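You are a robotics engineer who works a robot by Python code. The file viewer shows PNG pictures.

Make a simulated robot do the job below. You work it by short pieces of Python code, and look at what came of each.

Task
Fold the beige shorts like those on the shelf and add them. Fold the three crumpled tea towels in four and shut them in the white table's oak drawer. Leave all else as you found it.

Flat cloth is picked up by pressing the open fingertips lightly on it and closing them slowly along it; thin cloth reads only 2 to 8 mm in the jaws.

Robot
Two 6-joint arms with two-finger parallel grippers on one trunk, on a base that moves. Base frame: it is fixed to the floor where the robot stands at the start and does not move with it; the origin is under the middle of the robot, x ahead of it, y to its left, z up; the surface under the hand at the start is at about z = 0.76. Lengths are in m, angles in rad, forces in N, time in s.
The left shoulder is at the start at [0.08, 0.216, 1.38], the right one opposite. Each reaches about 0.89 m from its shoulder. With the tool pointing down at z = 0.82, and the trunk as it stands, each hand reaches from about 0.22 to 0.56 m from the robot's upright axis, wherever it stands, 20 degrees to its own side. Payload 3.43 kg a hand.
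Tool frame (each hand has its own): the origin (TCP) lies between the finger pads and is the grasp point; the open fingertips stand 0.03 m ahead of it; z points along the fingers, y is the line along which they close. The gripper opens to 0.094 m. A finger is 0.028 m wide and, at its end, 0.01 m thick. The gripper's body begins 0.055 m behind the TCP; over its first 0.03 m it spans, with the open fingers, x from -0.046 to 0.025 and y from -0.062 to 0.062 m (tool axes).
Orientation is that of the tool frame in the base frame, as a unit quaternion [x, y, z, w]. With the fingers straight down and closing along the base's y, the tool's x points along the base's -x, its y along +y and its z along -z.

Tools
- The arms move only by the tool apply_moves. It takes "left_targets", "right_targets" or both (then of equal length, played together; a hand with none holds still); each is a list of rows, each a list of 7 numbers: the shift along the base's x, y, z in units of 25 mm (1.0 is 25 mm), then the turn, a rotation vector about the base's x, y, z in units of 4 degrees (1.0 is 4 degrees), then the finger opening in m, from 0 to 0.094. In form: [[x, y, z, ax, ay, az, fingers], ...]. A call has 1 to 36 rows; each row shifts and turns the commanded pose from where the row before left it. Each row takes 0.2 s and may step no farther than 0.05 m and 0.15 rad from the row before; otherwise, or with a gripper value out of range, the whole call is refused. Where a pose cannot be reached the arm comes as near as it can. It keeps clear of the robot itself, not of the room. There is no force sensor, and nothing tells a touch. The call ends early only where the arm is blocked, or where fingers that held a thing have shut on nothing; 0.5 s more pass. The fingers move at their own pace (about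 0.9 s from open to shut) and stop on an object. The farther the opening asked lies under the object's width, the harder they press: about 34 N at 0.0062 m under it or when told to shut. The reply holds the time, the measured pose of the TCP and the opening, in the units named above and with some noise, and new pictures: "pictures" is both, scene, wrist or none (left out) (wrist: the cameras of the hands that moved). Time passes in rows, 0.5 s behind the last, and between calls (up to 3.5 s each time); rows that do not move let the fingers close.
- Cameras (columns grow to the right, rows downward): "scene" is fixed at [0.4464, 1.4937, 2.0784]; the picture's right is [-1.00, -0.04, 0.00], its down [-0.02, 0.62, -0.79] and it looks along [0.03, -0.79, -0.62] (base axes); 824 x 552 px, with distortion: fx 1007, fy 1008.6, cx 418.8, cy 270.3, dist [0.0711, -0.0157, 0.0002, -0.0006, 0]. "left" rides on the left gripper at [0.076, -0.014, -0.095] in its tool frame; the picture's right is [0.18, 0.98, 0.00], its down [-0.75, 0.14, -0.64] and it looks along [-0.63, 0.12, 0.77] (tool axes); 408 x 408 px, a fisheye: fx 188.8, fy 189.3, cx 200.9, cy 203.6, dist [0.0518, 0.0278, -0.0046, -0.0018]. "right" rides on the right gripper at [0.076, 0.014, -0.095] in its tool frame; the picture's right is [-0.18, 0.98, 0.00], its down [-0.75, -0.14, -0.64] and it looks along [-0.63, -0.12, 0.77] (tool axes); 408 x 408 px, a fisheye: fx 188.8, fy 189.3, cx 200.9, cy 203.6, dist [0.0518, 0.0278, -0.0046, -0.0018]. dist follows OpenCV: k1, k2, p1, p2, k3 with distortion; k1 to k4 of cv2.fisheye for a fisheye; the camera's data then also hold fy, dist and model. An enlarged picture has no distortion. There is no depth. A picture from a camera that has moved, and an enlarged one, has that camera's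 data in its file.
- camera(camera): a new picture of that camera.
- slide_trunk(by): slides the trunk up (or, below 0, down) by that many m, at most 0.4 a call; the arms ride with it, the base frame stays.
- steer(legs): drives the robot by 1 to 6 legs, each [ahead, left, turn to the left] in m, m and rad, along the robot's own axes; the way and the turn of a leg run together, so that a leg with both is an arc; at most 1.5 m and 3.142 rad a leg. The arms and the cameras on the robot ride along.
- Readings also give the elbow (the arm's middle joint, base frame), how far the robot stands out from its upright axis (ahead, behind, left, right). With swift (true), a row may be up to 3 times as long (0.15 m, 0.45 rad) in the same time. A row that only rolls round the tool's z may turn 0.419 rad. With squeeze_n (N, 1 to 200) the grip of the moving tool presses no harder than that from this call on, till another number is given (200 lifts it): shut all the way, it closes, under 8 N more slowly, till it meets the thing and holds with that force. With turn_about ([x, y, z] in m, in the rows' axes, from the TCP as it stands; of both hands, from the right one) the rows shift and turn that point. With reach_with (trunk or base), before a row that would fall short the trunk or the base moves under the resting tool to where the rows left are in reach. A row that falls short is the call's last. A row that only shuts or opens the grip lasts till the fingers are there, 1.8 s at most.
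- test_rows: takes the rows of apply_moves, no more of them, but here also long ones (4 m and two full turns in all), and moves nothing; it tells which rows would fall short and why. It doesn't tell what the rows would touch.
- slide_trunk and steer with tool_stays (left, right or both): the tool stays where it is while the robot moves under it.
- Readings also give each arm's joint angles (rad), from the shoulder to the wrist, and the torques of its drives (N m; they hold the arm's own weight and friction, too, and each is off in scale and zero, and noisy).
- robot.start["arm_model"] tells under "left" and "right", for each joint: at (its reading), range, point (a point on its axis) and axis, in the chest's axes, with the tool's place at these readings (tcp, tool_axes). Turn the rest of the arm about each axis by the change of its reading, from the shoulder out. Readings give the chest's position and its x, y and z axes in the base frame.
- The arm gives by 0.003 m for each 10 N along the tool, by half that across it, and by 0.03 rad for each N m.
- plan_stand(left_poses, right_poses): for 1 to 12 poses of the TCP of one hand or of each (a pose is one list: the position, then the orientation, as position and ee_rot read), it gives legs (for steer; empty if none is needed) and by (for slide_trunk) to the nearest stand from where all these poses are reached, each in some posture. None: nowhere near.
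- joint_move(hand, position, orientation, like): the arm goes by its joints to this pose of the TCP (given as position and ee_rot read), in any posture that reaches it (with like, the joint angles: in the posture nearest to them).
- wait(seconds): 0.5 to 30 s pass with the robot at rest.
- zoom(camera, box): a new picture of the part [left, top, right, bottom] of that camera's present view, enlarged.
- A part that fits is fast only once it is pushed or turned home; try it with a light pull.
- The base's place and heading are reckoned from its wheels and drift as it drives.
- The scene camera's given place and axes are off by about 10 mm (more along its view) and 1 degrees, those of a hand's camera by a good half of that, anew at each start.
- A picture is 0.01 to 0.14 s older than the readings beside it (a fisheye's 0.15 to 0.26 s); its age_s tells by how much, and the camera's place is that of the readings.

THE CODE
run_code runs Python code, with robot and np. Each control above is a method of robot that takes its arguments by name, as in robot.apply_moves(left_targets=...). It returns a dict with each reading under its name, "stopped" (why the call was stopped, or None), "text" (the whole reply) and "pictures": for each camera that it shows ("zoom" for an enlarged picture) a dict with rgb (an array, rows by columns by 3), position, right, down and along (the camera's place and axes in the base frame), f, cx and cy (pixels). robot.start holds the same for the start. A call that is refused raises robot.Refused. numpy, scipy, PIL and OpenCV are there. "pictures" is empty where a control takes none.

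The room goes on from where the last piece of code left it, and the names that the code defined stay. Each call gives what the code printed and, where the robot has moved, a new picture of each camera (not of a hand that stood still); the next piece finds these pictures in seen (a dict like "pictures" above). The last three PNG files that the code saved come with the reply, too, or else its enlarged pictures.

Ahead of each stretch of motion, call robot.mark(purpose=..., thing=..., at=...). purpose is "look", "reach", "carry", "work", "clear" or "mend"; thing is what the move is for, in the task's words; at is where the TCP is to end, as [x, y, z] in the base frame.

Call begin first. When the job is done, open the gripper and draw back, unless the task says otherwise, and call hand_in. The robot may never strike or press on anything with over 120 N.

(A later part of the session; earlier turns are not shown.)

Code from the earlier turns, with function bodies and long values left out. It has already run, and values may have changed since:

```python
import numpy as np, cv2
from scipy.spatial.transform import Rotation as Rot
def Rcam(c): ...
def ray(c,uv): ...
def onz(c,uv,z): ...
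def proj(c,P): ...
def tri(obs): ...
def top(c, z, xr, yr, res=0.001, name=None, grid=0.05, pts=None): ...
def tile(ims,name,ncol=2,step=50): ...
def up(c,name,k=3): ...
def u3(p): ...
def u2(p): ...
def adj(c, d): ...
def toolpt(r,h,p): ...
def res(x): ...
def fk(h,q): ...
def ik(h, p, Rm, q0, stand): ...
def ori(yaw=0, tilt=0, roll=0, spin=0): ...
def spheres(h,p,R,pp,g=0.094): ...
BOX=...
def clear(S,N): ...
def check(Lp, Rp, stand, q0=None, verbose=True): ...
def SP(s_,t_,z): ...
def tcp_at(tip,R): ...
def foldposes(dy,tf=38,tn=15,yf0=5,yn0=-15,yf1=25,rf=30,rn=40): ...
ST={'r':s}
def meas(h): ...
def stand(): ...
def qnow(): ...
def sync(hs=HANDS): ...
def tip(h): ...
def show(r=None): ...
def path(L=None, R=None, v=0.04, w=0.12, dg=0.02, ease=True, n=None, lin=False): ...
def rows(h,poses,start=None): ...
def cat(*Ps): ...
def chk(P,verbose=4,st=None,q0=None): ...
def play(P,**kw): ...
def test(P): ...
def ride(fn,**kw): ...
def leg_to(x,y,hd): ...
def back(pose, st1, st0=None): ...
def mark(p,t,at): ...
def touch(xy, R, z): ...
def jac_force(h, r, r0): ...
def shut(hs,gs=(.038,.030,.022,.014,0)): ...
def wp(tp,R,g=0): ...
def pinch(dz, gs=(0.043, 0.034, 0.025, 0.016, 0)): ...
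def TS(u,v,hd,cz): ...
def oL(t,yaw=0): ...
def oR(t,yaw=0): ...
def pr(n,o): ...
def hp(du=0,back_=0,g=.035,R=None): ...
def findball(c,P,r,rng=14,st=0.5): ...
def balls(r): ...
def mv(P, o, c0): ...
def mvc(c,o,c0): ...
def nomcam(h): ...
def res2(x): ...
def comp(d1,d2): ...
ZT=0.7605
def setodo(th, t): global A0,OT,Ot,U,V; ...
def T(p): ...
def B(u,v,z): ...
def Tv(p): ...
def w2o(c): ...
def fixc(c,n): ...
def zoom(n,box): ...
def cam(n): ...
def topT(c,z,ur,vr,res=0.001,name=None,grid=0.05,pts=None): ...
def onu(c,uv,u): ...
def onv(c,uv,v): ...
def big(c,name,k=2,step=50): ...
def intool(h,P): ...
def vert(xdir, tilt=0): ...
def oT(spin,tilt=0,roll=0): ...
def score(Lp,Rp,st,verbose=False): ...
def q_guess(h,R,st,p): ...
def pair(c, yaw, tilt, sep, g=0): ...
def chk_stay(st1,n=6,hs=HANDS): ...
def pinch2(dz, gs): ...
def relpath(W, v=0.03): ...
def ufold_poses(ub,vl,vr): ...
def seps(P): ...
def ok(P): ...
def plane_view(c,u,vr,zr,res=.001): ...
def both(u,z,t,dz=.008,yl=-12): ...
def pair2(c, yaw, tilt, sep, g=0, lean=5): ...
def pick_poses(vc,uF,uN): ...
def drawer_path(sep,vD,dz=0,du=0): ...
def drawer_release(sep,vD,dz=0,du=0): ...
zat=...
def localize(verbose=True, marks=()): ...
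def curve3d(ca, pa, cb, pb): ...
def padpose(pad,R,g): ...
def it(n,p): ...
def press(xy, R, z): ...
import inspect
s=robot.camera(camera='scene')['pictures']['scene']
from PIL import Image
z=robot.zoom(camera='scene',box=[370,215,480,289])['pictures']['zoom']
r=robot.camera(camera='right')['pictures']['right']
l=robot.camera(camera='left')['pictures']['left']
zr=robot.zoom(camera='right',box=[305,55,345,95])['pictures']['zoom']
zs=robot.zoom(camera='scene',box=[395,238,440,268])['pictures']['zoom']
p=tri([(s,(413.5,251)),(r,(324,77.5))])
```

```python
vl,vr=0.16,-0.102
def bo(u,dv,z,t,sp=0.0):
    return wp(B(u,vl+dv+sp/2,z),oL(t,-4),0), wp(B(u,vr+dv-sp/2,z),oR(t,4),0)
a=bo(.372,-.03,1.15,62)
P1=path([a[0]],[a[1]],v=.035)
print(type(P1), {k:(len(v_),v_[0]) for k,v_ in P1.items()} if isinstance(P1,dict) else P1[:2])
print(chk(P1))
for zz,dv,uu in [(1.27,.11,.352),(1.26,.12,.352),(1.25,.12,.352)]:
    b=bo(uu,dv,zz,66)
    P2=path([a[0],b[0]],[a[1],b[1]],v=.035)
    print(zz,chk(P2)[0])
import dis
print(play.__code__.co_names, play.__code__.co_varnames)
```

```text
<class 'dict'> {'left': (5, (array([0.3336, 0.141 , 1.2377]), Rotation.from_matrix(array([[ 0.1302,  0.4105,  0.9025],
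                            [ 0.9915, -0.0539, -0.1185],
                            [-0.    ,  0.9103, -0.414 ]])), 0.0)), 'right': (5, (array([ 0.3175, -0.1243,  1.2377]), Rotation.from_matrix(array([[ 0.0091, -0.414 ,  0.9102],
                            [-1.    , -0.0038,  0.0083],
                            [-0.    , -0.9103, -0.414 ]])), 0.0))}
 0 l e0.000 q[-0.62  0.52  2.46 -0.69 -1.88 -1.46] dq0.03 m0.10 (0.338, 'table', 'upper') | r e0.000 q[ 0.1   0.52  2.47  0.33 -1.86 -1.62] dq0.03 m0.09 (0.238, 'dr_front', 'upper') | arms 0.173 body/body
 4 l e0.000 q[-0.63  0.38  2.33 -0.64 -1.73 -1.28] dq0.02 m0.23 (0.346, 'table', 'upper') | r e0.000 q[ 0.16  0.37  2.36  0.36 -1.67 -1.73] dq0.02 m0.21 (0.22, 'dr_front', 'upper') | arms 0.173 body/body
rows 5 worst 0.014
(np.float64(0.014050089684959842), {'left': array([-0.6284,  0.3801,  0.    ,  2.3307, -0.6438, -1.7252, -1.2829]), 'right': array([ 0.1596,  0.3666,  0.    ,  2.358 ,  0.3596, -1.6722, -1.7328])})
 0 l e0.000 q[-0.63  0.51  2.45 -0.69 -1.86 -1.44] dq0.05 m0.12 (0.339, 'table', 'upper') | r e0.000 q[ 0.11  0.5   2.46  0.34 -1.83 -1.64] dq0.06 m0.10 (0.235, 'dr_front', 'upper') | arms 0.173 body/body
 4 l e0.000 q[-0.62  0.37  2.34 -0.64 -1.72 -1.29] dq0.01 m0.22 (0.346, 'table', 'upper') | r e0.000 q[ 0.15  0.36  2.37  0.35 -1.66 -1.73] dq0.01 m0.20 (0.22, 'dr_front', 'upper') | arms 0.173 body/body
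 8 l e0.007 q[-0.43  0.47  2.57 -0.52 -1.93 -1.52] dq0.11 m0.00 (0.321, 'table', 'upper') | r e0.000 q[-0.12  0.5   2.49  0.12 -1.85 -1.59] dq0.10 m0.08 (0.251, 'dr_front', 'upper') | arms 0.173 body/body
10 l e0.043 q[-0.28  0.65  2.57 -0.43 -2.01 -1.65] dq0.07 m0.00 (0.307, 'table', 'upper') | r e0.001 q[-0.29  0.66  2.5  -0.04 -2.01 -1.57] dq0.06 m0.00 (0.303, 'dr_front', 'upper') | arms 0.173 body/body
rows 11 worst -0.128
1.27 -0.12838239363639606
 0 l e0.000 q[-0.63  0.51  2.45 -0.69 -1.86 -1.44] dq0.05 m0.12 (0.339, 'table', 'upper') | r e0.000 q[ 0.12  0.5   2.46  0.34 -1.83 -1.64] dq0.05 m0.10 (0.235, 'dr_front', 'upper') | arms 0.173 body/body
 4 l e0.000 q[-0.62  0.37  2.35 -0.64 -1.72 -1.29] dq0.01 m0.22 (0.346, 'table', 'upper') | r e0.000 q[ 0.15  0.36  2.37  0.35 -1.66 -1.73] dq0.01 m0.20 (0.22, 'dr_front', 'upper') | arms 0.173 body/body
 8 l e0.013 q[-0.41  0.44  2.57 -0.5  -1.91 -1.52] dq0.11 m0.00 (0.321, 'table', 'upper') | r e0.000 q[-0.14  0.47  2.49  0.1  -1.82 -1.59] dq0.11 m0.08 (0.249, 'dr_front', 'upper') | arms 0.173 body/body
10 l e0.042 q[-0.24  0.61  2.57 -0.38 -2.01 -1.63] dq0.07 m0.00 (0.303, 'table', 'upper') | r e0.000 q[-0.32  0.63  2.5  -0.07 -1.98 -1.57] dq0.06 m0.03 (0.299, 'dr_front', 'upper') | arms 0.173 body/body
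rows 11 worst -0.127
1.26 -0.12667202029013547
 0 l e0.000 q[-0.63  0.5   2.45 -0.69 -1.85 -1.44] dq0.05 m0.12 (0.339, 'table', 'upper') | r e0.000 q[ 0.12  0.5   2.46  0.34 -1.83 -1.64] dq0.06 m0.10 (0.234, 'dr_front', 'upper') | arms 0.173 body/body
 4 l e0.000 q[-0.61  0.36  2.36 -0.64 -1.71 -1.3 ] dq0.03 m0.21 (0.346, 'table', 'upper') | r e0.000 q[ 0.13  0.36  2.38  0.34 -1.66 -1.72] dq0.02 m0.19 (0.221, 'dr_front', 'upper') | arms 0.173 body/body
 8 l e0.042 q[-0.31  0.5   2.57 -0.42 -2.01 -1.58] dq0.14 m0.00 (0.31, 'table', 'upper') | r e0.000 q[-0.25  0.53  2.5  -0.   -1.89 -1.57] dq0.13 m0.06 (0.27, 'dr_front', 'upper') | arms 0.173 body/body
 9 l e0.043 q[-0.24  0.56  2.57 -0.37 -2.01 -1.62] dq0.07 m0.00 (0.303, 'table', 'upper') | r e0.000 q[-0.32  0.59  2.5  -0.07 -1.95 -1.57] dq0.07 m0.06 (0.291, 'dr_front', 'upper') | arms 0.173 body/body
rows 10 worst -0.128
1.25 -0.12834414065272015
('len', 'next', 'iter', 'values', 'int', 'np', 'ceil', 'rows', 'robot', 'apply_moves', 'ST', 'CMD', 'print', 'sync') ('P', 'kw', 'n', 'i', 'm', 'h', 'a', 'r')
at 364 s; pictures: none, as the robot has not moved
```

```python
def TT(obs):
    p,e=tri(obs); return np.round(T(p),4),np.round(e,4)
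print('LB',TT([(s,(484,367)),(l,(3,109))]),TT([(s,(484,367)),(r,(357,199))]))
print('RB',TT([(s,(413.8,260.5)),(r,(327.5,82))]))
im=topT(s,0.765,(0.3,1.05),(-0.66,0.49),res=0.0012,name='c2_top0.png')
print(ST.keys() if isinstance(ST,dict) else type(ST))
print(robot.start.keys())
print(robot.start.get('text','')[:1500])
```

```text
LB (array([0.3644, 0.1506, 0.7841]), array([0.0077, 0.0077])) (array([0.3684, 0.1595, 0.7955]), array([0.0031, 0.0031]))
RB (array([ 0.5258, -0.1124,  0.8206]), array([0.0042, 0.0042]))
dict_keys(['r'])
dict_keys(['stopped', 'text', 't', 'left_position', 'left_ee_rot', 'left_grip_width', 'left_joint angles', 'left_joint torques', 'left_elbow', 'right_position', 'right_ee_rot', 'right_grip_width', 'right_joint angles', 'right_joint torques', 'right_elbow', 'trunk travel left (down, up)', 'robot x, y, heading', 'stands out', 'chest position', 'chest axes', 'pictures', 'arm_model'])
t: 0.0
left_position: [0.4921, 0.0967, 0.9303]
left_ee_rot: [0.0, 1.0, 0.0, 0.0]
left_grip_width: 0.0941
left_joint angles: [-0.281, 0.246, 0.0, 1.752, 0.0, -1.998, 0.281]
left_joint torques: [0.76, 9.59, 0.43, 8.18, -0.07, -0.07, 0.1]
left_elbow: [0.199, 0.181, 1.037]
right_position: [0.5403, -0.2459, 0.899]
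right_ee_rot: [0.001, 1.0, -0.001, -0.003]
right_grip_width: 0.0941
right_joint angles: [0.065, 0.316, 0.0, 1.552, -0.002, -1.873, -0.063]
right_joint torques: [0.24, 13.99, 0.59, 7.23, 0.13, -0.02, -0.07]
right_elbow: [0.227, -0.225, 1.047]
trunk travel left (down, up): [-0.711, 0.129]
robot x, y, heading: [0.0017, -0.0007, 0.0]
stands out: [0.59, 0.33, 0.3, 0.31]
chest position: [0.0003, -0.0, 1.3796]
chest axes: [[1.0, 0.0, -0.0002], [0.0, 1.0, 0.0], [0.0002, 0.0, 1.0]]
at 364 s; pictures: c2_top0.png
```

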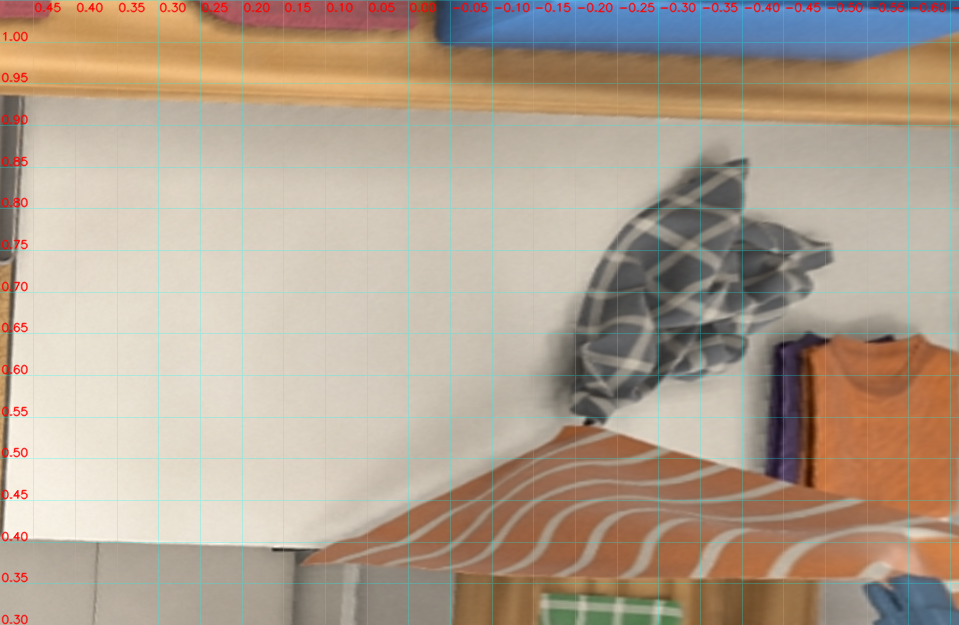

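```python
import io,contextlib
def quiet(f,*a,**k):
    with contextlib.redirect_stdout(io.StringIO()):
        return f(*a,**k)
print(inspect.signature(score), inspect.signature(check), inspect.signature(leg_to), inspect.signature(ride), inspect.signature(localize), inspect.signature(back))
def bo(u,dv,z,t,sp=0.0,y=4):
    return wp(B(u,vl+dv+sp/2,z),oL(t,-y),0), wp(B(u,vr+dv-sp/2,z),oR(t,y),0)
def seq(ws): return [w[0] for w in ws],[w[1] for w in ws]
for st in [TS(-.195,.335,-10,1.31),TS(-.22,.30,-8,1.31),TS(-.24,.28,-5,1.31),TS(-.22,.30,-8,1.36),TS(-.24,.25,0,1.33)]:
    res=[]
    for ws in ([bo(.352,0,1.235,66),bo(.375,-.03,1.15,62)],[bo(.33,.15,1.26,68)],[bo(.352,.15,1.13,60)],[bo(.45,.15,1.115,57),bo(.56,.15,1.09,55),bo(.638,.15,1.04,51),bo(.655,.15,.962,46),bo(.545,.15,.89,45),bo(.43,.15,.776,45)]):
        L_,R_=seq(ws)
        try: res.append(quiet(score,L_,R_,st))
        except Exception as e: res.append(str(e))
    print(np.round(T([st[0],st[1],0])[:2],3),res)
```

```text
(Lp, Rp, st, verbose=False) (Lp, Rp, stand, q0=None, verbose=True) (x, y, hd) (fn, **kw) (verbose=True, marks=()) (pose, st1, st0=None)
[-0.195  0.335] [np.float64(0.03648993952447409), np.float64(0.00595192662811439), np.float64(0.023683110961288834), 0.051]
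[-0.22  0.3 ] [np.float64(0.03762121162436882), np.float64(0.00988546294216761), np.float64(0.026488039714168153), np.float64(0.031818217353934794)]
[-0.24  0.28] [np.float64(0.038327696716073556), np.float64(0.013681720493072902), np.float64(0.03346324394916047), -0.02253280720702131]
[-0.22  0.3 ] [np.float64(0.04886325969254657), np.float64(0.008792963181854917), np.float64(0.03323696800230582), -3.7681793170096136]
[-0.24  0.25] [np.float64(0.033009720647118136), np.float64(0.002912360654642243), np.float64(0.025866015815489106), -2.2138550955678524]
at 364 s; pictures: none, as the robot has not moved
```

```python
stS=TS(-.22,.30,-8,1.31)
mark('mend','orange tea towel',B(.33,.31,1.26))
r_=ride(robot.steer,legs=[leg_to(*stS[:3])],tool_stays='both')
localize()
sync()
show()
a=bo(.375,-.03,1.15,62); b=bo(.33,.15,1.26,68)
P1=path([a[0]],[a[1]],v=.035)
w1=chk(P1)[0]
P2=path([a[0],b[0]],[a[1],b[1]],v=.035)
w2=chk(P2,verbose=100)[0]
print(w1,w2)
```

```text
localize 3 [-0.0017  0.0005 -0.002 ] [-0.3  0.  -0.  -0.8  0.7  1.4] total -1.48
t 367.1 stopped None stand [-0.2052  0.3184 -0.202   1.3097]
left p [0.3314 0.1473 1.247 ] T [0.3225 0.164  1.247 ] err [0. 0. 0.] rot [0. 0. 0.] g 0.0021 q [-0.78  0.68  2.07 -0.77 -1.72 -1.28] tq [ 0.46 13.29  5.05 -0.39  1.18  0.06]
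right p [ 0.316  -0.1171  1.2473] T [ 0.3227 -0.1009  1.2473] err [0. 0. 0.] rot [0. 0. 0.] g 0.0019 q [ 0.42  0.62  2.24  0.57 -1.76 -1.74] tq [ 0.12 15.83  4.4   0.25  1.19 -0.09]
 0 l e0.000 q[-0.78  0.67  2.05 -0.76 -1.7  -1.26] dq0.02 m0.30 (0.391, 'table', 'upper') | r e0.000 q[ 0.41  0.6   2.22  0.57 -1.73 -1.76] dq0.02 m0.27 (0.278, 'dr_front', 'upper') | arms 0.172 body/body
 4 l e0.000 q[-0.77  0.6   1.89 -0.72 -1.58 -1.1 ] dq0.02 m0.42 (0.383, 'shelf', 'finger') | r e0.000 q[ 0.44  0.51  2.07  0.56 -1.59 -1.9 ] dq0.02 m0.42 (0.269, 'dr_front', 'upper') | arms 0.173 body/body
rows 5 worst 0.041
 0 l e0.000 q[-0.78  0.66  2.04 -0.76 -1.69 -1.24] dq0.04 m0.32 (0.391, 'table', 'upper') | r e0.000 q[ 0.42  0.59  2.21  0.57 -1.72 -1.77] dq0.04 m0.29 (0.276, 'dr_front', 'upper') | arms 0.172 body/body
11 l e0.000 q[-0.53  0.6   2.49 -0.59 -1.91 -1.54] dq0.07 m0.08 (0.357, 'table', 'upper') | r e0.000 q[ 0.01  0.61  2.48  0.22 -1.9  -1.58] dq0.06 m0.09 (0.32, 'dr_front', 'upper') | arms 0.174 body/body
rows 12 worst 0.012
0.0408928975524478 0.011710529808866154
at 368 s; pictures: scene, right, left
```

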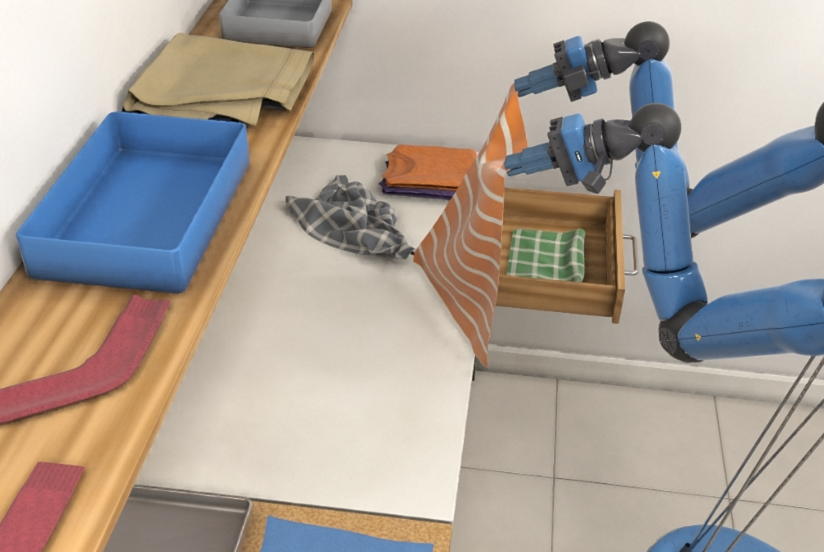

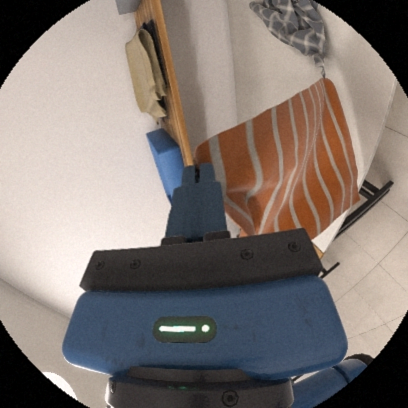

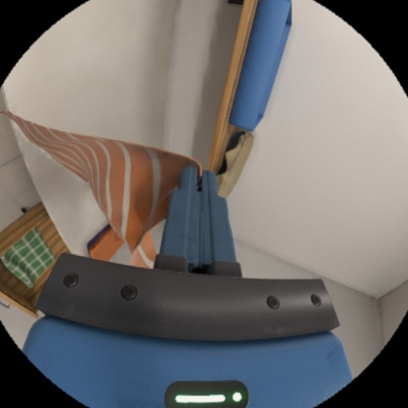

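```python
mark('mend','orange tea towel',B(.33,.31,1.26))
def mix(a,b,f): return (a[0]+(b[0]-a[0])*f, a[1]*Rot.from_rotvec((a[1].inv()*b[1]).as_rotvec()*f), 0.0)
from scipy.spatial.transform import Rotation as Rot
P={h:list(P1[h])+[a[i],mix(a[i],b[i],.66),b[i]] for i,h in enumerate(('left','right'))}
for h in P: print([round(float(np.linalg.norm(P[h][i+1][0]-P[h][i][0])),3) for i in range(len(P[h])-1)])
r_=play(P,swift=True)
show()
```

```text
[0.023, 0.026, 0.023, 0.011, 0.0, 0.142, 0.073]
[0.023, 0.027, 0.023, 0.011, 0.0, 0.142, 0.073]
t 370.5 stopped None stand [-0.2052  0.3186 -0.202   1.3097]
left p [0.3207 0.3001 1.2718] T [0.3029 0.3159 1.2718] err [0.8 3.9 0.6] rot [-0.1 -0.1  0.2] g 0.0021 q [-0.53  0.61  2.49 -0.6  -1.92 -1.54] tq [ 1.06 11.05  2.87 -0.05  1.31  0.05]
right p [0.3037 0.0342 1.2718] T [0.3015 0.0494 1.2718] err [-0.6  3.4  0.6] rot [0.1 0.1 0.1] g 0.0019 q [ 0.01  0.61  2.49  0.22 -1.91 -1.58] tq [ 0.19 14.6   2.76  0.07  1.18 -0.05]
at 371 s; pictures: scene, right, left
```

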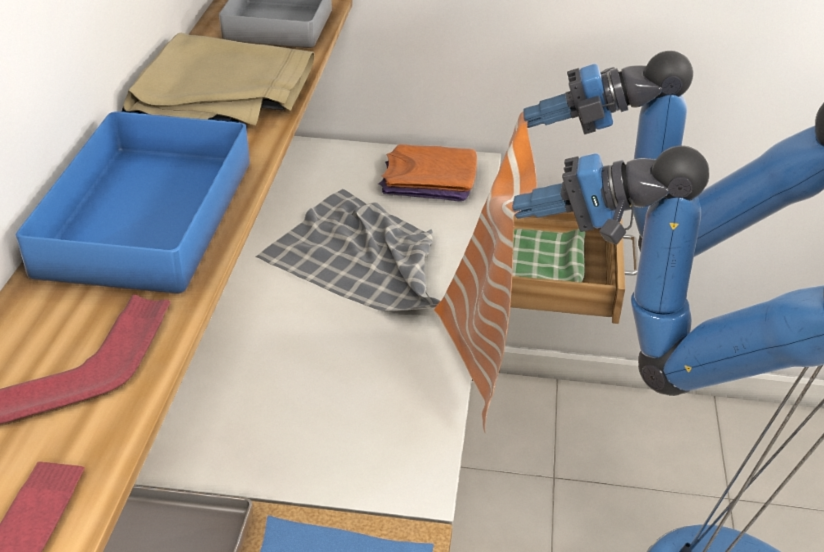

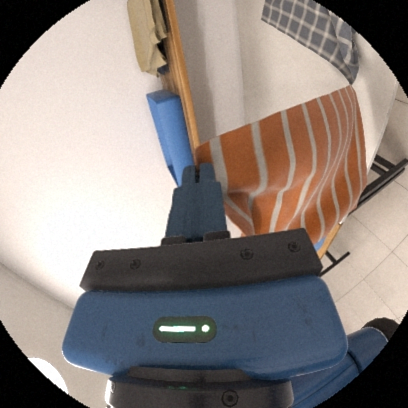

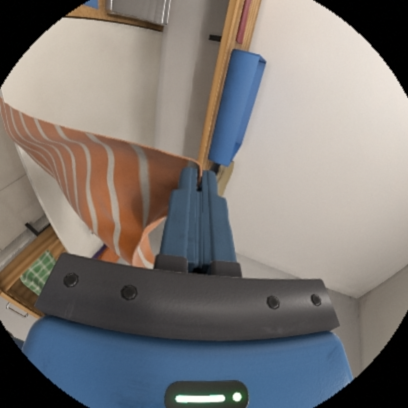

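```python
s=robot.camera(camera='scene')['pictures']['scene']
r=robot.camera(camera='right')['pictures']['right']
zs=robot.zoom(camera='scene',box=[245,170,485,331])['pictures']['zoom']
Image.fromarray(zs['rgb']).save('c2_zs2.png')
zr=robot.zoom(camera='right',box=[325,55,385,115])['pictures']['zoom']
Image.fromarray(zr['rgb']).resize((816,816),Image.LANCZOS).save('c2_zr2.png')
im=topT(s,0.765,(0.3,1.05),(-0.66,0.49),res=0.0012,name='c2_top1.png')
print(TT([(s,(437,305)),(r,(351,85))]))
```

```text
(array([0.4631, 0.0402, 0.8354]), array([0.004, 0.004]))
at 373 s; pictures: c2_zs2.png, c2_zr2.png, c2_top1.png
```

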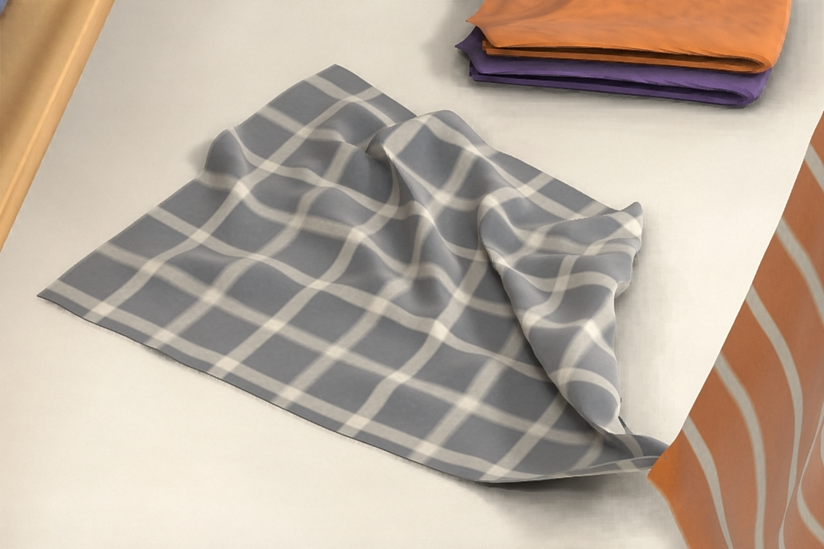

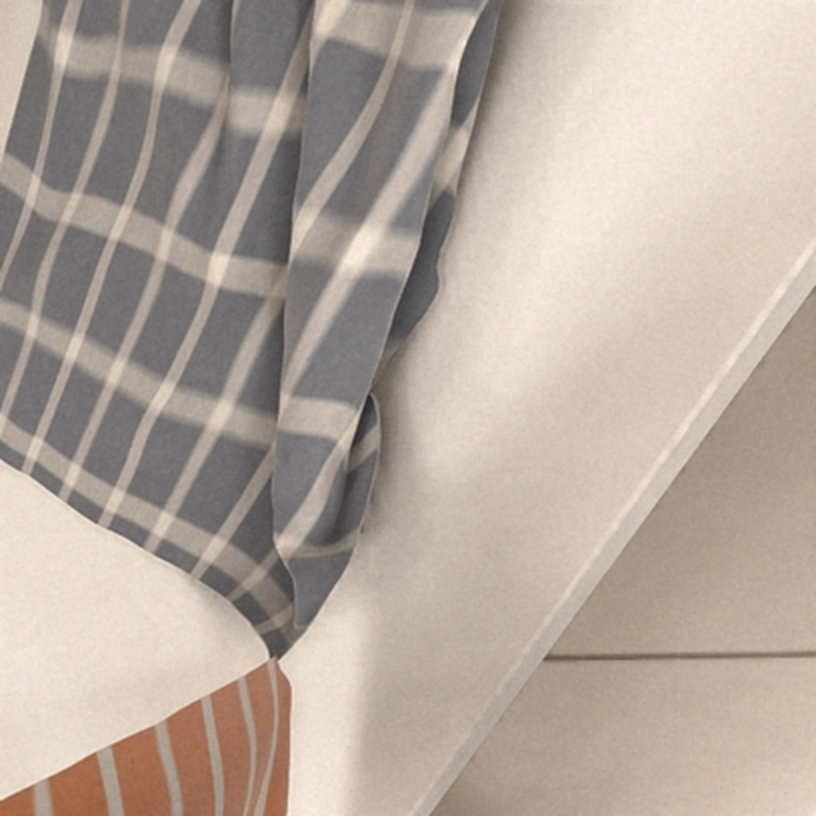

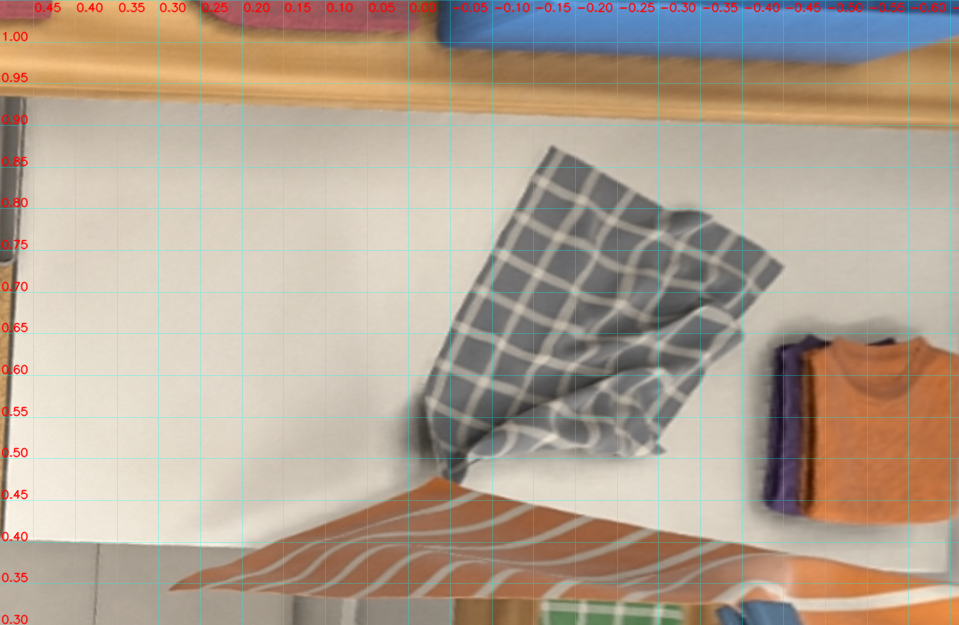

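```python
l=robot.camera(camera='left')['pictures']['left']
r=robot.camera(camera='right')['pictures']['right']
s2=cam('scene')
print(type(s2), [k for k in s2.keys()])
print(np.round(np.array(s2['position'])-np.array(s['position']),4), np.round(np.array(s2['along'])-np.array(s['along']),4))
ims=[topT(c,ZT,(0.25,0.65),(-0.2,0.6),res=0.001) for c in (s2,l,r)]
print(type(ims[0]))
Image.fromarray(np.vstack([np.array(i) for i in ims])).save('c2_edge0.png')
print({k:v_ for k,v_ in BOX.items()})
```

```text
<class 'dict'> ['position', 'right', 'down', 'along', 'f', 'cx', 'cy', 'fy', 'dist', 'model', 'age_s', 'rgb']
[-0.0373  0.0124  0.0004] [ 0.0184 -0.0006  0.002 ]
<class 'numpy.ndarray'>
{'table': ((0.381, -0.66, 0.6), (1.06, 1.6, 0.7605)), 'shelf': ((0.745, -0.66, 1.11), (1.06, 1.6, 1.147)), 'wall': ((1.05, -1, 0), (1.5, 2, 3)), 'side': ((-1, -1.5, 0), (1.5, -0.66, 3)), 'tray': ((0.71, 0.49, 0.7), (1.05, 0.9, 0.795)), 'bluebin': ((0.78, 0.06, 1.14), (1.05, 0.47, 1.23)), 'greybin': ((0.78, -0.62, 1.14), (1.0, -0.37, 1.22)), 'bracket': ((0.78, -0.6, 1.09), (1.05, -0.57, 1.12)), 'shirts': ((0.44, -0.63, 0.7), (0.66, -0.41, 0.8)), 'dr_front': ((0.08, -0.6, 0.62), (0.108, -0.185, 0.735)), 'dr_handle': ((0.035, -0.475, 0.665), (0.085, -0.32, 0.69)), 'dr_left': ((0.083, -0.222, 0.62), (1.0, -0.2, 0.724)), 'dr_right': ((0.083, -0.585, 0.62), (1.0, -0.563, 0.724)), 'dr_floor': ((0.083, -0.585, 0.55), (1.0, -0.2, 0.61)), 'grey': ((0.75, -0.65, 0.7), (0.98, -0.41, 0.84))}
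at 373 s; pictures: c2_edge0.png
```

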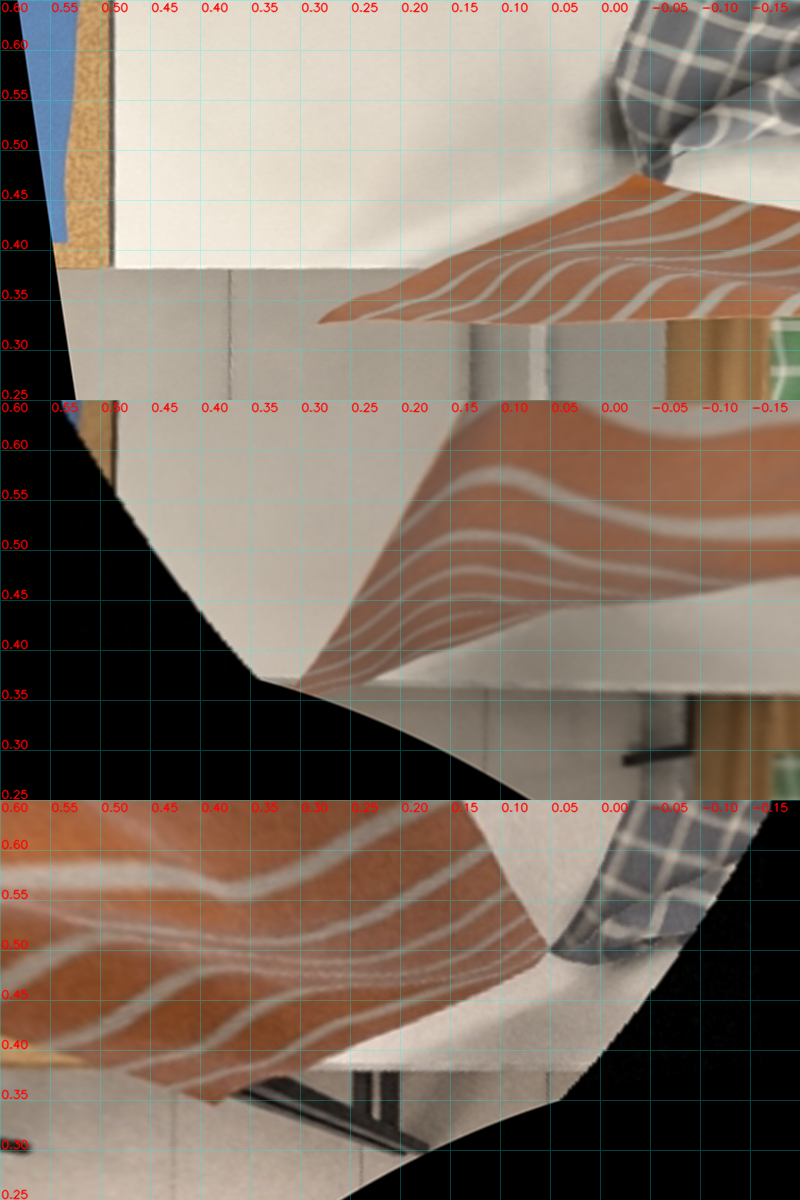

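```python
s=cam('scene'); r=cam('right'); l=cam('left')
print('snag',TT([(s,(437,305)),(r,(351,85))]))
print('LB',TT([(s,(484,428)),(r,(341,222))]))
BOX['grey']=((0.5,-0.4,.7),(.87,-.03,.775))
sync()
print(T(tip('left')),T(tip('right')))
def bo2(uL,uR,vL,vR,z,t,y=4,g=0): return wp(B(uL,vL,z),oL(t,-y),g), wp(B(uR,vR,z),oR(t,y),g)
ws=[bo2(.355,.355,.325,.06,1.19,63),bo2(.46,.46,.345,.08,1.155,58),bo2(.56,.56,.36,.095,1.105,55),bo2(.625,.625,.375,.11,1.04,51),bo2(.635,.635,.39,.13,.96,47),bo2(.52,.52,.41,.155,.885,49,2),bo2(.42,.415,.425,.175,.81,54,0),bo2(.373,.364,.428,.18,.770,58,0)]
L_,R_=seq(ws)
P=path(L_,R_,v=.035)
w,q=chk(P); print(ok(P)); print(np.round(seps(P),3))
```

```text
snag (array([0.4602, 0.0302, 0.8238]), array([0.004, 0.004]))
LB (array([0.3468, 0.374 , 0.8642]), array([0.0008, 0.0008]))
[0.3306 0.314  1.2606] [0.3292 0.0514 1.2605]
 0 l e0.000 q[-0.51  0.56  2.49 -0.56 -1.89 -1.52] dq0.05 m0.07 (0.356, 'table', 'upper') | r e0.000 q[-0.    0.56  2.48  0.21 -1.87 -1.59] dq0.04 m0.09 (0.317, 'dr_front', 'upper') | arms 0.175 body/body
 4 l e0.000 q[-0.29  0.49  2.24 -0.32 -1.71 -1.43] dq0.11 m0.29 (0.339, 'shelf', 'finger') | r e0.000 q[-0.09  0.54  2.14  0.1  -1.64 -1.62] dq0.14 m0.37 (0.326, 'dr_front', 'upper') | arms 0.176 body/body
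 8 l e0.000 q[-0.13  0.63  1.76 -0.17 -1.43 -1.43] dq0.13 m0.57 (0.206, 'shelf', 'finger') | r e0.000 q[-0.15  0.73  1.57  0.06 -1.33 -1.62] dq0.15 m0.68 (0.206, 'shelf', 'finger') | arms 0.175 body/body
12 l e0.000 q[-0.05  0.74  1.24 -0.11 -1.13 -1.44] dq0.09 m0.88 (0.139, 'shelf', 'body') | r e0.000 q[-0.18  0.92  0.89  0.03 -0.95 -1.6 ] dq0.14 m0.85 (0.139, 'shelf', 'body') | arms 0.172 body/body
16 l e0.000 q[-0.04  0.49  1.38 -0.12 -1.04 -1.42] dq0.15 m0.97 (0.162, 'table', 'body') | r e0.000 q[-0.25  0.67  1.07 -0.05 -0.9  -1.5 ] dq0.22 m1.03 (0.162, 'table', 'body') | arms 0.161 body/body
20 l e0.000 q[-0.07  0.1   1.68 -0.21 -0.88 -1.31] dq0.09 m0.89 (0.085, 'table', 'body') | r e0.000 q[-0.34  0.26  1.46 -0.2  -0.83 -1.32] dq0.09 m1.11 (0.086, 'table', 'body') | arms 0.150 body/body
24 l e0.000 q[-0.12 -0.15  1.68 -0.42 -0.57 -1.07] dq0.05 m0.89 (0.06, 'table', 'finger') | r e0.000 q[-0.43  0.01  1.51 -0.46 -0.58 -1.02] dq0.05 m1.05 (0.068, 'table', 'finger') | arms 0.144 body/body
rows 25 worst 0.011
True
[0.263 0.264 0.265 0.265 0.265 0.265 0.265 0.265 0.265 0.265 0.265 0.265 0.263 0.261 0.259 0.258 0.257 0.256 0.254 0.253 0.251 0.25  0.249 0.248
 0.248]
at 373 s; pictures: scene
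```

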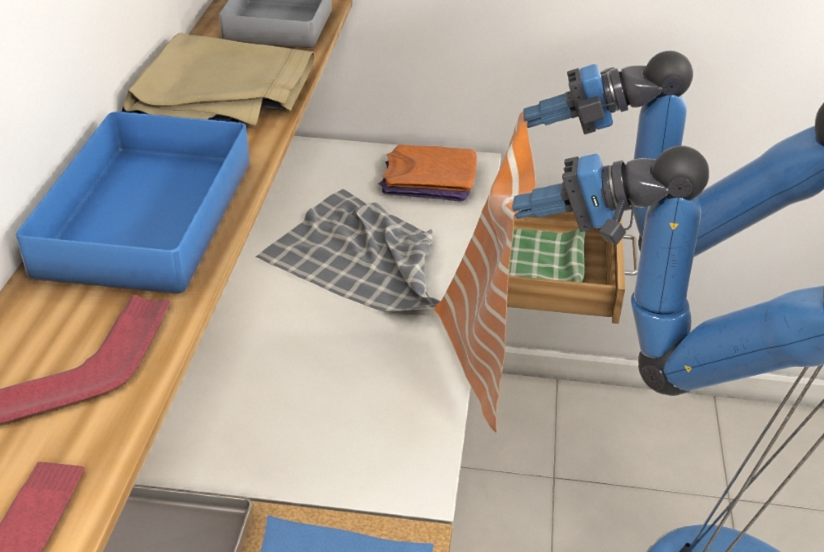

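```python
mark('mend','orange tea towel',B(.645,.22,.965))
ws=[bo2(.352,.352,.345,.07,1.175,62),bo2(.45,.45,.36,.08,1.15,58),bo2(.56,.56,.365,.085,1.105,55),bo2(.632,.632,.37,.09,1.045,51),bo2(.65,.65,.372,.094,.97,47)]
L_,R_=seq(ws)
P=path(L_,R_,v=.032)
w,q=chk(P,verbose=100); 
if w>0 and ok(P):
    play(P); show()
    s=cam('scene'); r=cam('right')
    topT(s,ZT,(0.3,0.9),(-0.3,0.55),res=0.001,name='c2_top2.png')
    zs=zoom('scene',[330,240,510,420]); Image.fromarray(zs['rgb']).save('c2_zs3.png')
```

```text
0 l e0.000 q[-0.5   0.56  2.5  -0.56 -1.9  -1.52] dq0.05 m0.06 (0.355, 'table', 'upper') | r e0.000 q[-0.01  0.57  2.48  0.2  -1.88 -1.59] dq0.04 m0.08 (0.317, 'dr_front', 'upper') | arms 0.176 body/body
16 l e0.000 q[-0.06  0.81  1.02 -0.11 -1.01 -1.42] dq0.04 m0.98 (0.122, 'shelf', 'body') | r e0.000 q[-0.15  1.08  0.49  0.07 -0.74 -1.67] dq0.10 m0.45 (0.122, 'shelf', 'body') | arms 0.186 body/body
rows 17 worst 0.008
t 377.2 stopped None stand [-0.2052  0.3185 -0.202   1.3097]
left p [0.6476 0.3357 0.9904] T [0.6271 0.3706 0.9904] err [-1.2 -2.9 -0.1] rot [-0.3 -0.2  0.1] g 0.0021 q [-0.07  0.8   1.03 -0.12 -1.02 -1.41] tq [ 0.73 16.98  9.21 -0.16  0.91  0.05]
right p [0.6317 0.0579 0.9904] T [0.6275 0.0924 0.9904] err [-0.6 -0.1 -0.1] rot [-0.  -0.2 -0.1] g 0.0019 q [-0.15  1.05  0.54  0.07 -0.77 -1.66] tq [ 0.   24.04  8.44  0.13  0.88 -0.12]
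at 378 s; pictures: scene, right, left, c2_top2.png, c2_zs3.png
```

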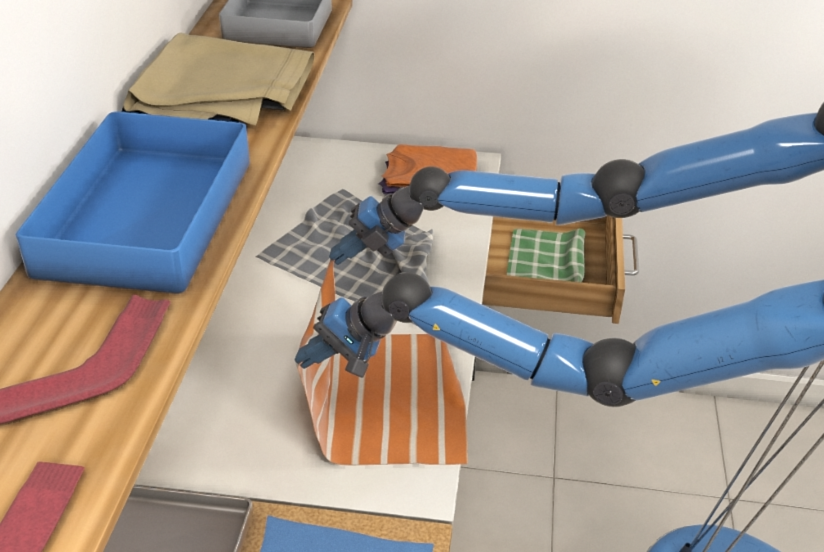

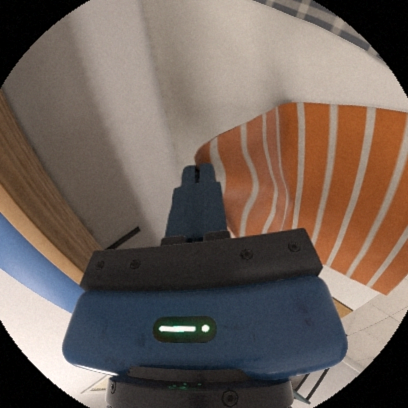

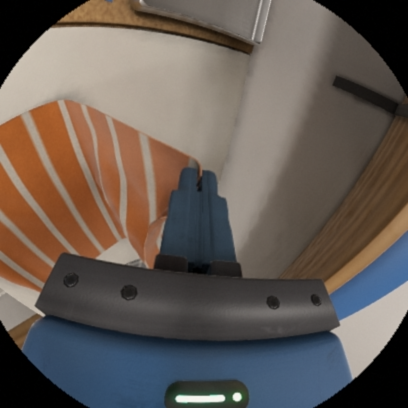

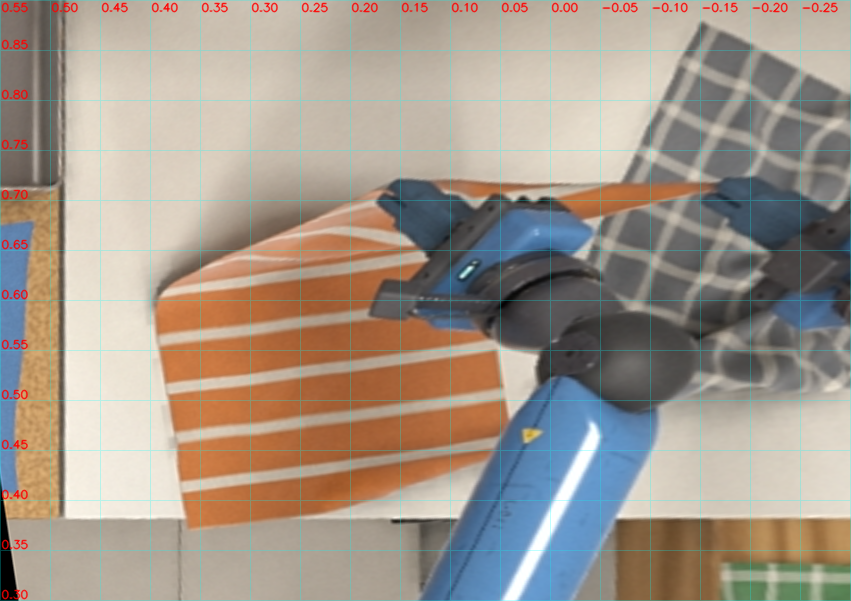

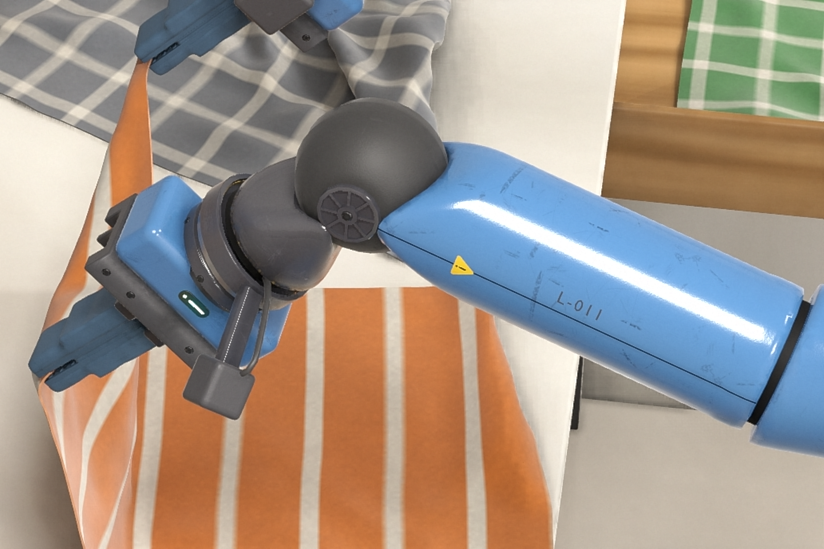

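```python
a1=zoom('scene',[385,295,475,355]); Image.fromarray(a1['rgb']).save('c2_zs4.png')
r=cam('right'); l=cam('left')
ims=[topT(c,ZT,(0.33,0.75),(-0.2,0.45),res=0.0008) for c in (r,l)]
Image.fromarray(np.vstack(ims)).save('c2_top3.png')
a2=zoom('right',[308,20,408,140]); Image.fromarray(a2['rgb']).resize((680,816),Image.LANCZOS).save('c2_zr4.png')
```

```text
at 378 s; pictures: c2_zs4.png, c2_top3.png, c2_zr4.png
```

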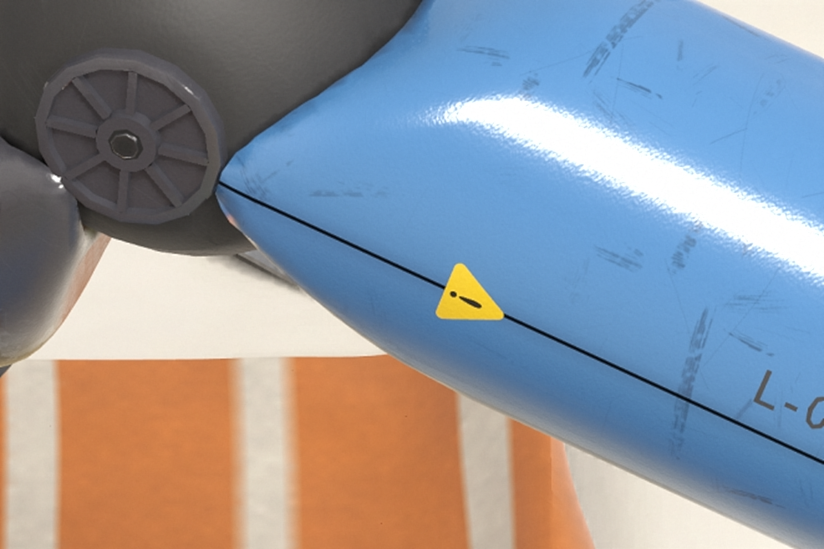

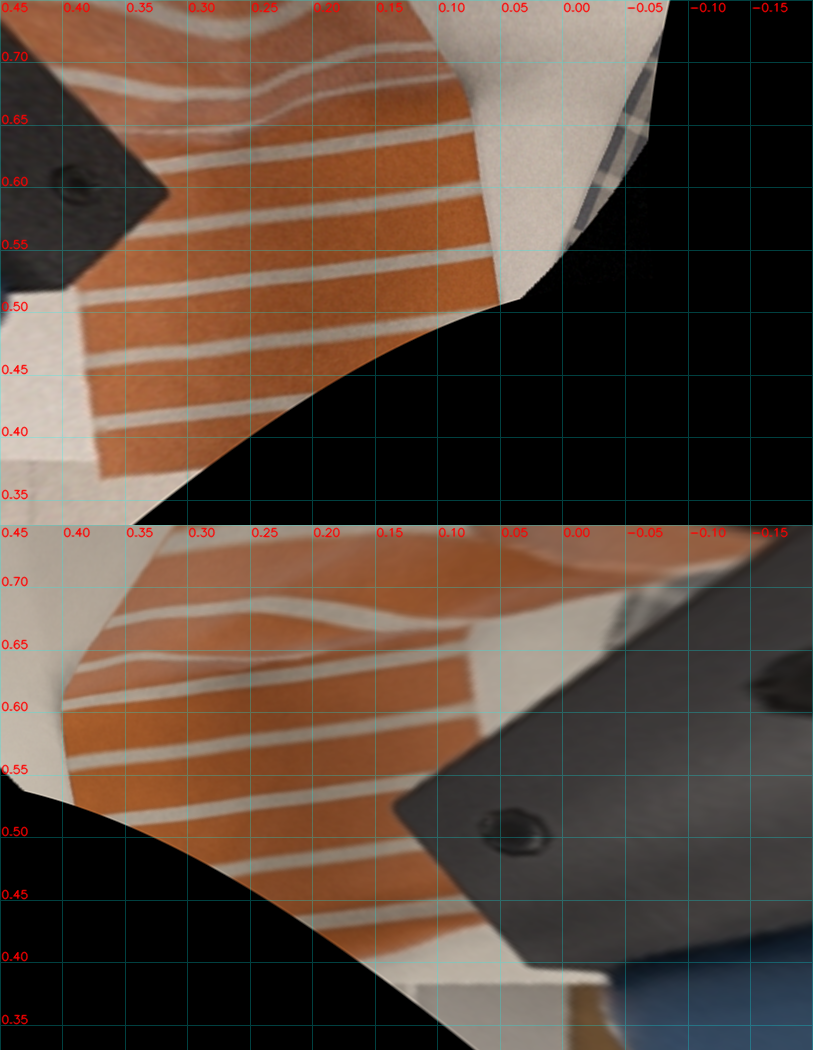

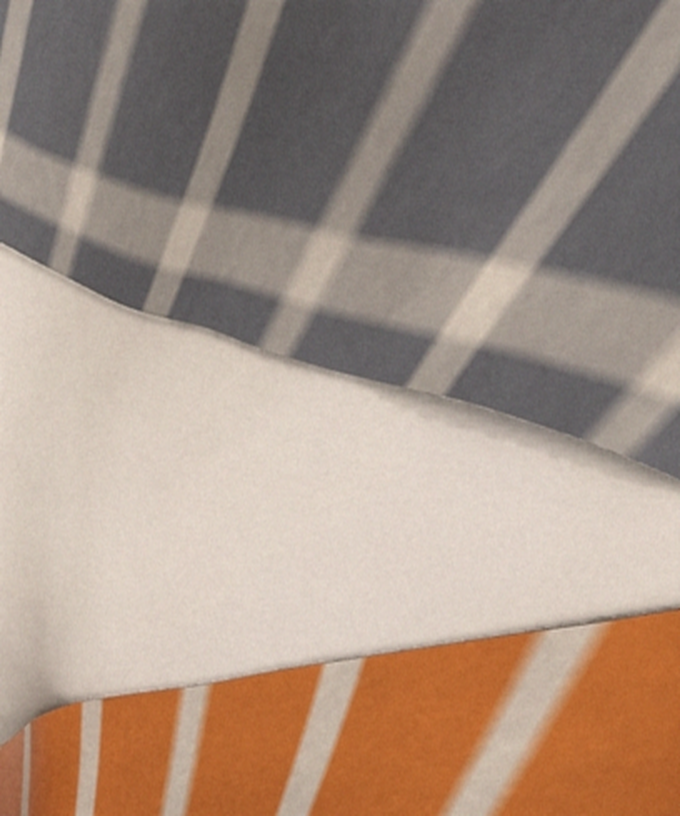

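```python
s=cam('scene')
a=[zat(None,'scene',s,tip(h),22) if False else None for h in ('left','right')]
def zz(n,c,P_,half):
    p=proj(c,P_) ; p=np.ravel(p)
    return zoom(n,[int(p[0]-half),int(p[1]-half),int(p[0]+half),int(p[1]+half)])
l=cam('left'); r=cam('right')
Z_=[zz('scene',s,tip('left'),22),zz('scene',s,tip('right'),22),zz('left',l,tip('left'),36),zz('right',r,tip('right'),36)]
ims=[np.array(Image.fromarray(z['rgb']).resize((552,552),Image.LANCZOS)) for z in Z_]
Image.fromarray(np.vstack([np.hstack(ims[:2]),np.hstack(ims[2:])])).save('c2_jaws0.png')
print([z['rgb'].shape for z in Z_])
```

```text
[(549, 824, 3), (549, 824, 3), (408, 408, 3), (408, 408, 3)]
at 378 s; pictures: c2_jaws0.png
```

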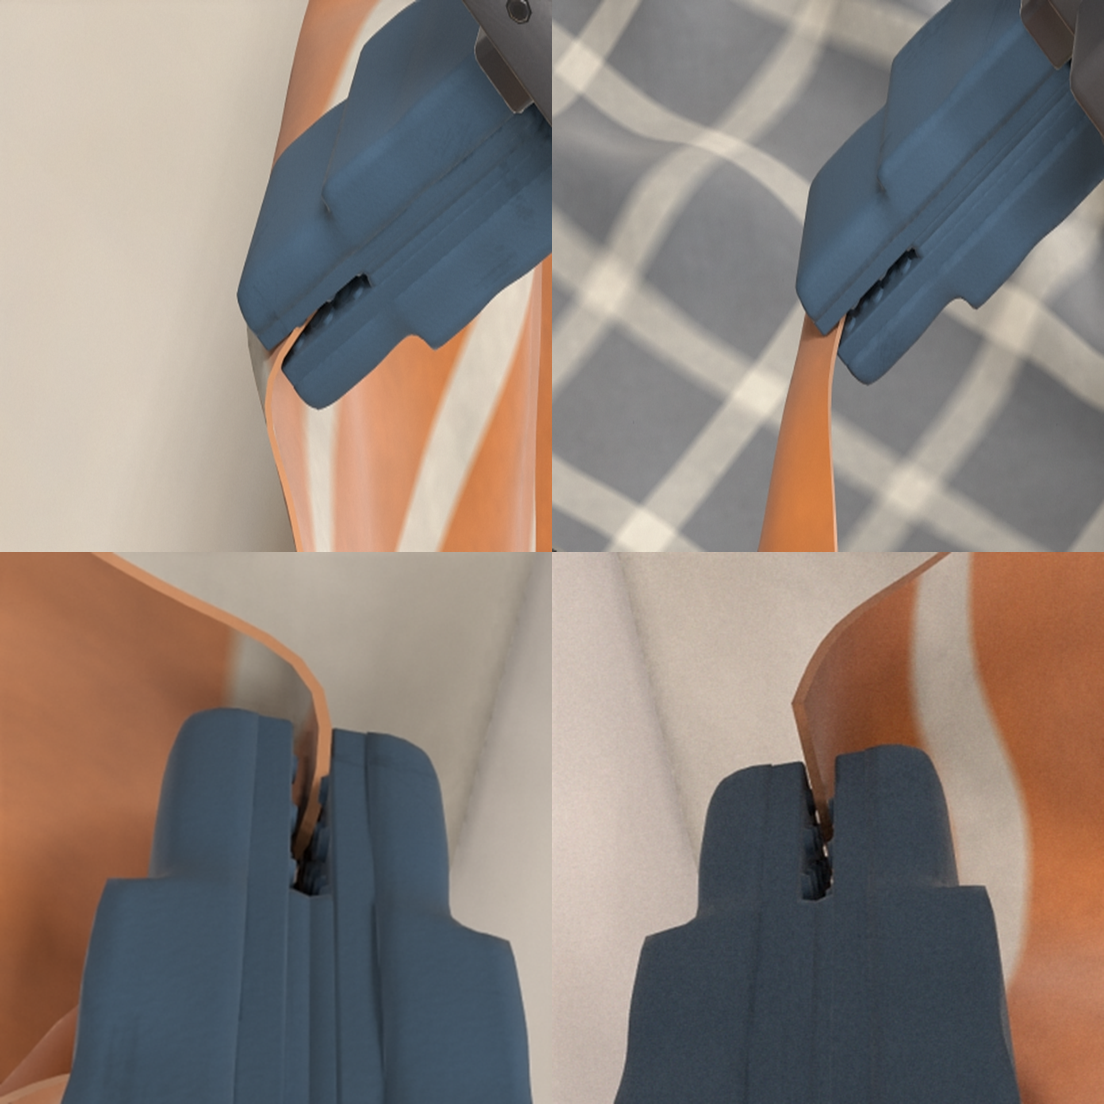

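```python
sync()
ang=np.radians(7.2); eL=np.array([np.cos(ang),np.sin(ang)]); eW=np.array([-np.sin(ang),np.cos(ang)])
LB=np.array([.370,.366]); RB=LB-.333*eW
def fw(sL,sR,z,t,iL=.015,iR=.015,g=0,zR=None,y=7.2):
    a=LB+sL*eL-iL*eW; b=RB+sR*eL+iR*eW
    return wp(B(*a,z),oL(t,y-1),g), wp(B(*b,z if zR is None else zR),oR(t,y+1),g)
ws=[fw(.215,.195,.945,46,.022,.022,y=3),fw(.135,.13,.895,45,.018,.018,y=6),fw(.065,.062,.83,45),fw(.027,.023,.776,45,zR=.779)]
L_,R_=seq(ws)
P=path(L_,R_,v=.03)
w,q=chk(P); print(np.round(seps(P),3))
if w>0 and ok(P):
    mark('work','orange tea towel',B(.415,.2,.776))
    play(P); show()
    s=cam('scene'); r=cam('right'); l=cam('left')
    ims=[topT(c,ZT+.004,(0.33,0.72),(-0.2,0.45),res=0.0008) for c in (s,r,l)]
    Image.fromarray(np.vstack(ims)).save('c2_top4.png')
```

```text
0 l e0.000 q[-0.07  0.77  1.08 -0.14 -1.04 -1.39] dq0.05 m0.97 (0.134, 'shelf', 'body') | r e0.000 q[-0.15  1.01  0.61  0.07 -0.8  -1.66] dq0.07 m0.58 (0.131, 'shelf', 'body') | arms 0.185 body/body
 4 l e0.000 q[-0.15  0.48  1.46 -0.27 -1.19 -1.21] dq0.07 m0.82 (0.175, 'table', 'body') | r e0.000 q[-0.11  0.68  1.1   0.11 -1.   -1.73] dq0.08 m1.01 (0.175, 'table', 'body') | arms 0.193 body/body
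 8 l e0.000 q[-0.24  0.22  1.62 -0.37 -1.15 -1.05] dq0.06 m0.86 (0.109, 'table', 'body') | r e0.000 q[-0.06  0.42  1.33  0.19 -0.99 -1.83] dq0.06 m1.02 (0.105, 'table', 'body') | arms 0.201 body/body
12 l e0.000 q[-0.31  0.08  1.58 -0.46 -1.01 -0.89] dq0.02 m0.99 (0.052, 'table', 'finger') | r e0.000 q[-0.03  0.25  1.36  0.24 -0.86 -1.91] dq0.02 m1.09 (0.054, 'table', 'body') | arms 0.202 body/body
rows 13 worst 0.052
[0.278 0.284 0.289 0.292 0.294 0.296 0.298 0.3   0.302 0.303 0.303 0.303 0.303]
t 380.8 stopped None stand [-0.2052  0.3185 -0.202   1.3098]
left p [0.3964 0.3315 0.7966] T [0.3766 0.3517 0.7966] err [-1.  -0.5 -0.6] rot [ 0.   0.2 -0.5] g 0.0021 q [-0.31  0.08  1.58 -0.46 -1.01 -0.9 ] tq [ 2.32  7.61  8.78 -0.71  0.14  0.08]
right p [0.4128 0.0299 0.7998] T [0.4107 0.0515 0.7998] err [-0.9  1.2 -0.4] rot [ 0.2 -0.1 -0.3] g 0.0019 q [-0.03  0.25  1.37  0.24 -0.86 -1.91] tq [ 1.42 13.3   8.11 -0.28  0.92 -0.05]
at 381 s; pictures: scene, right, left, c2_top4.png
```

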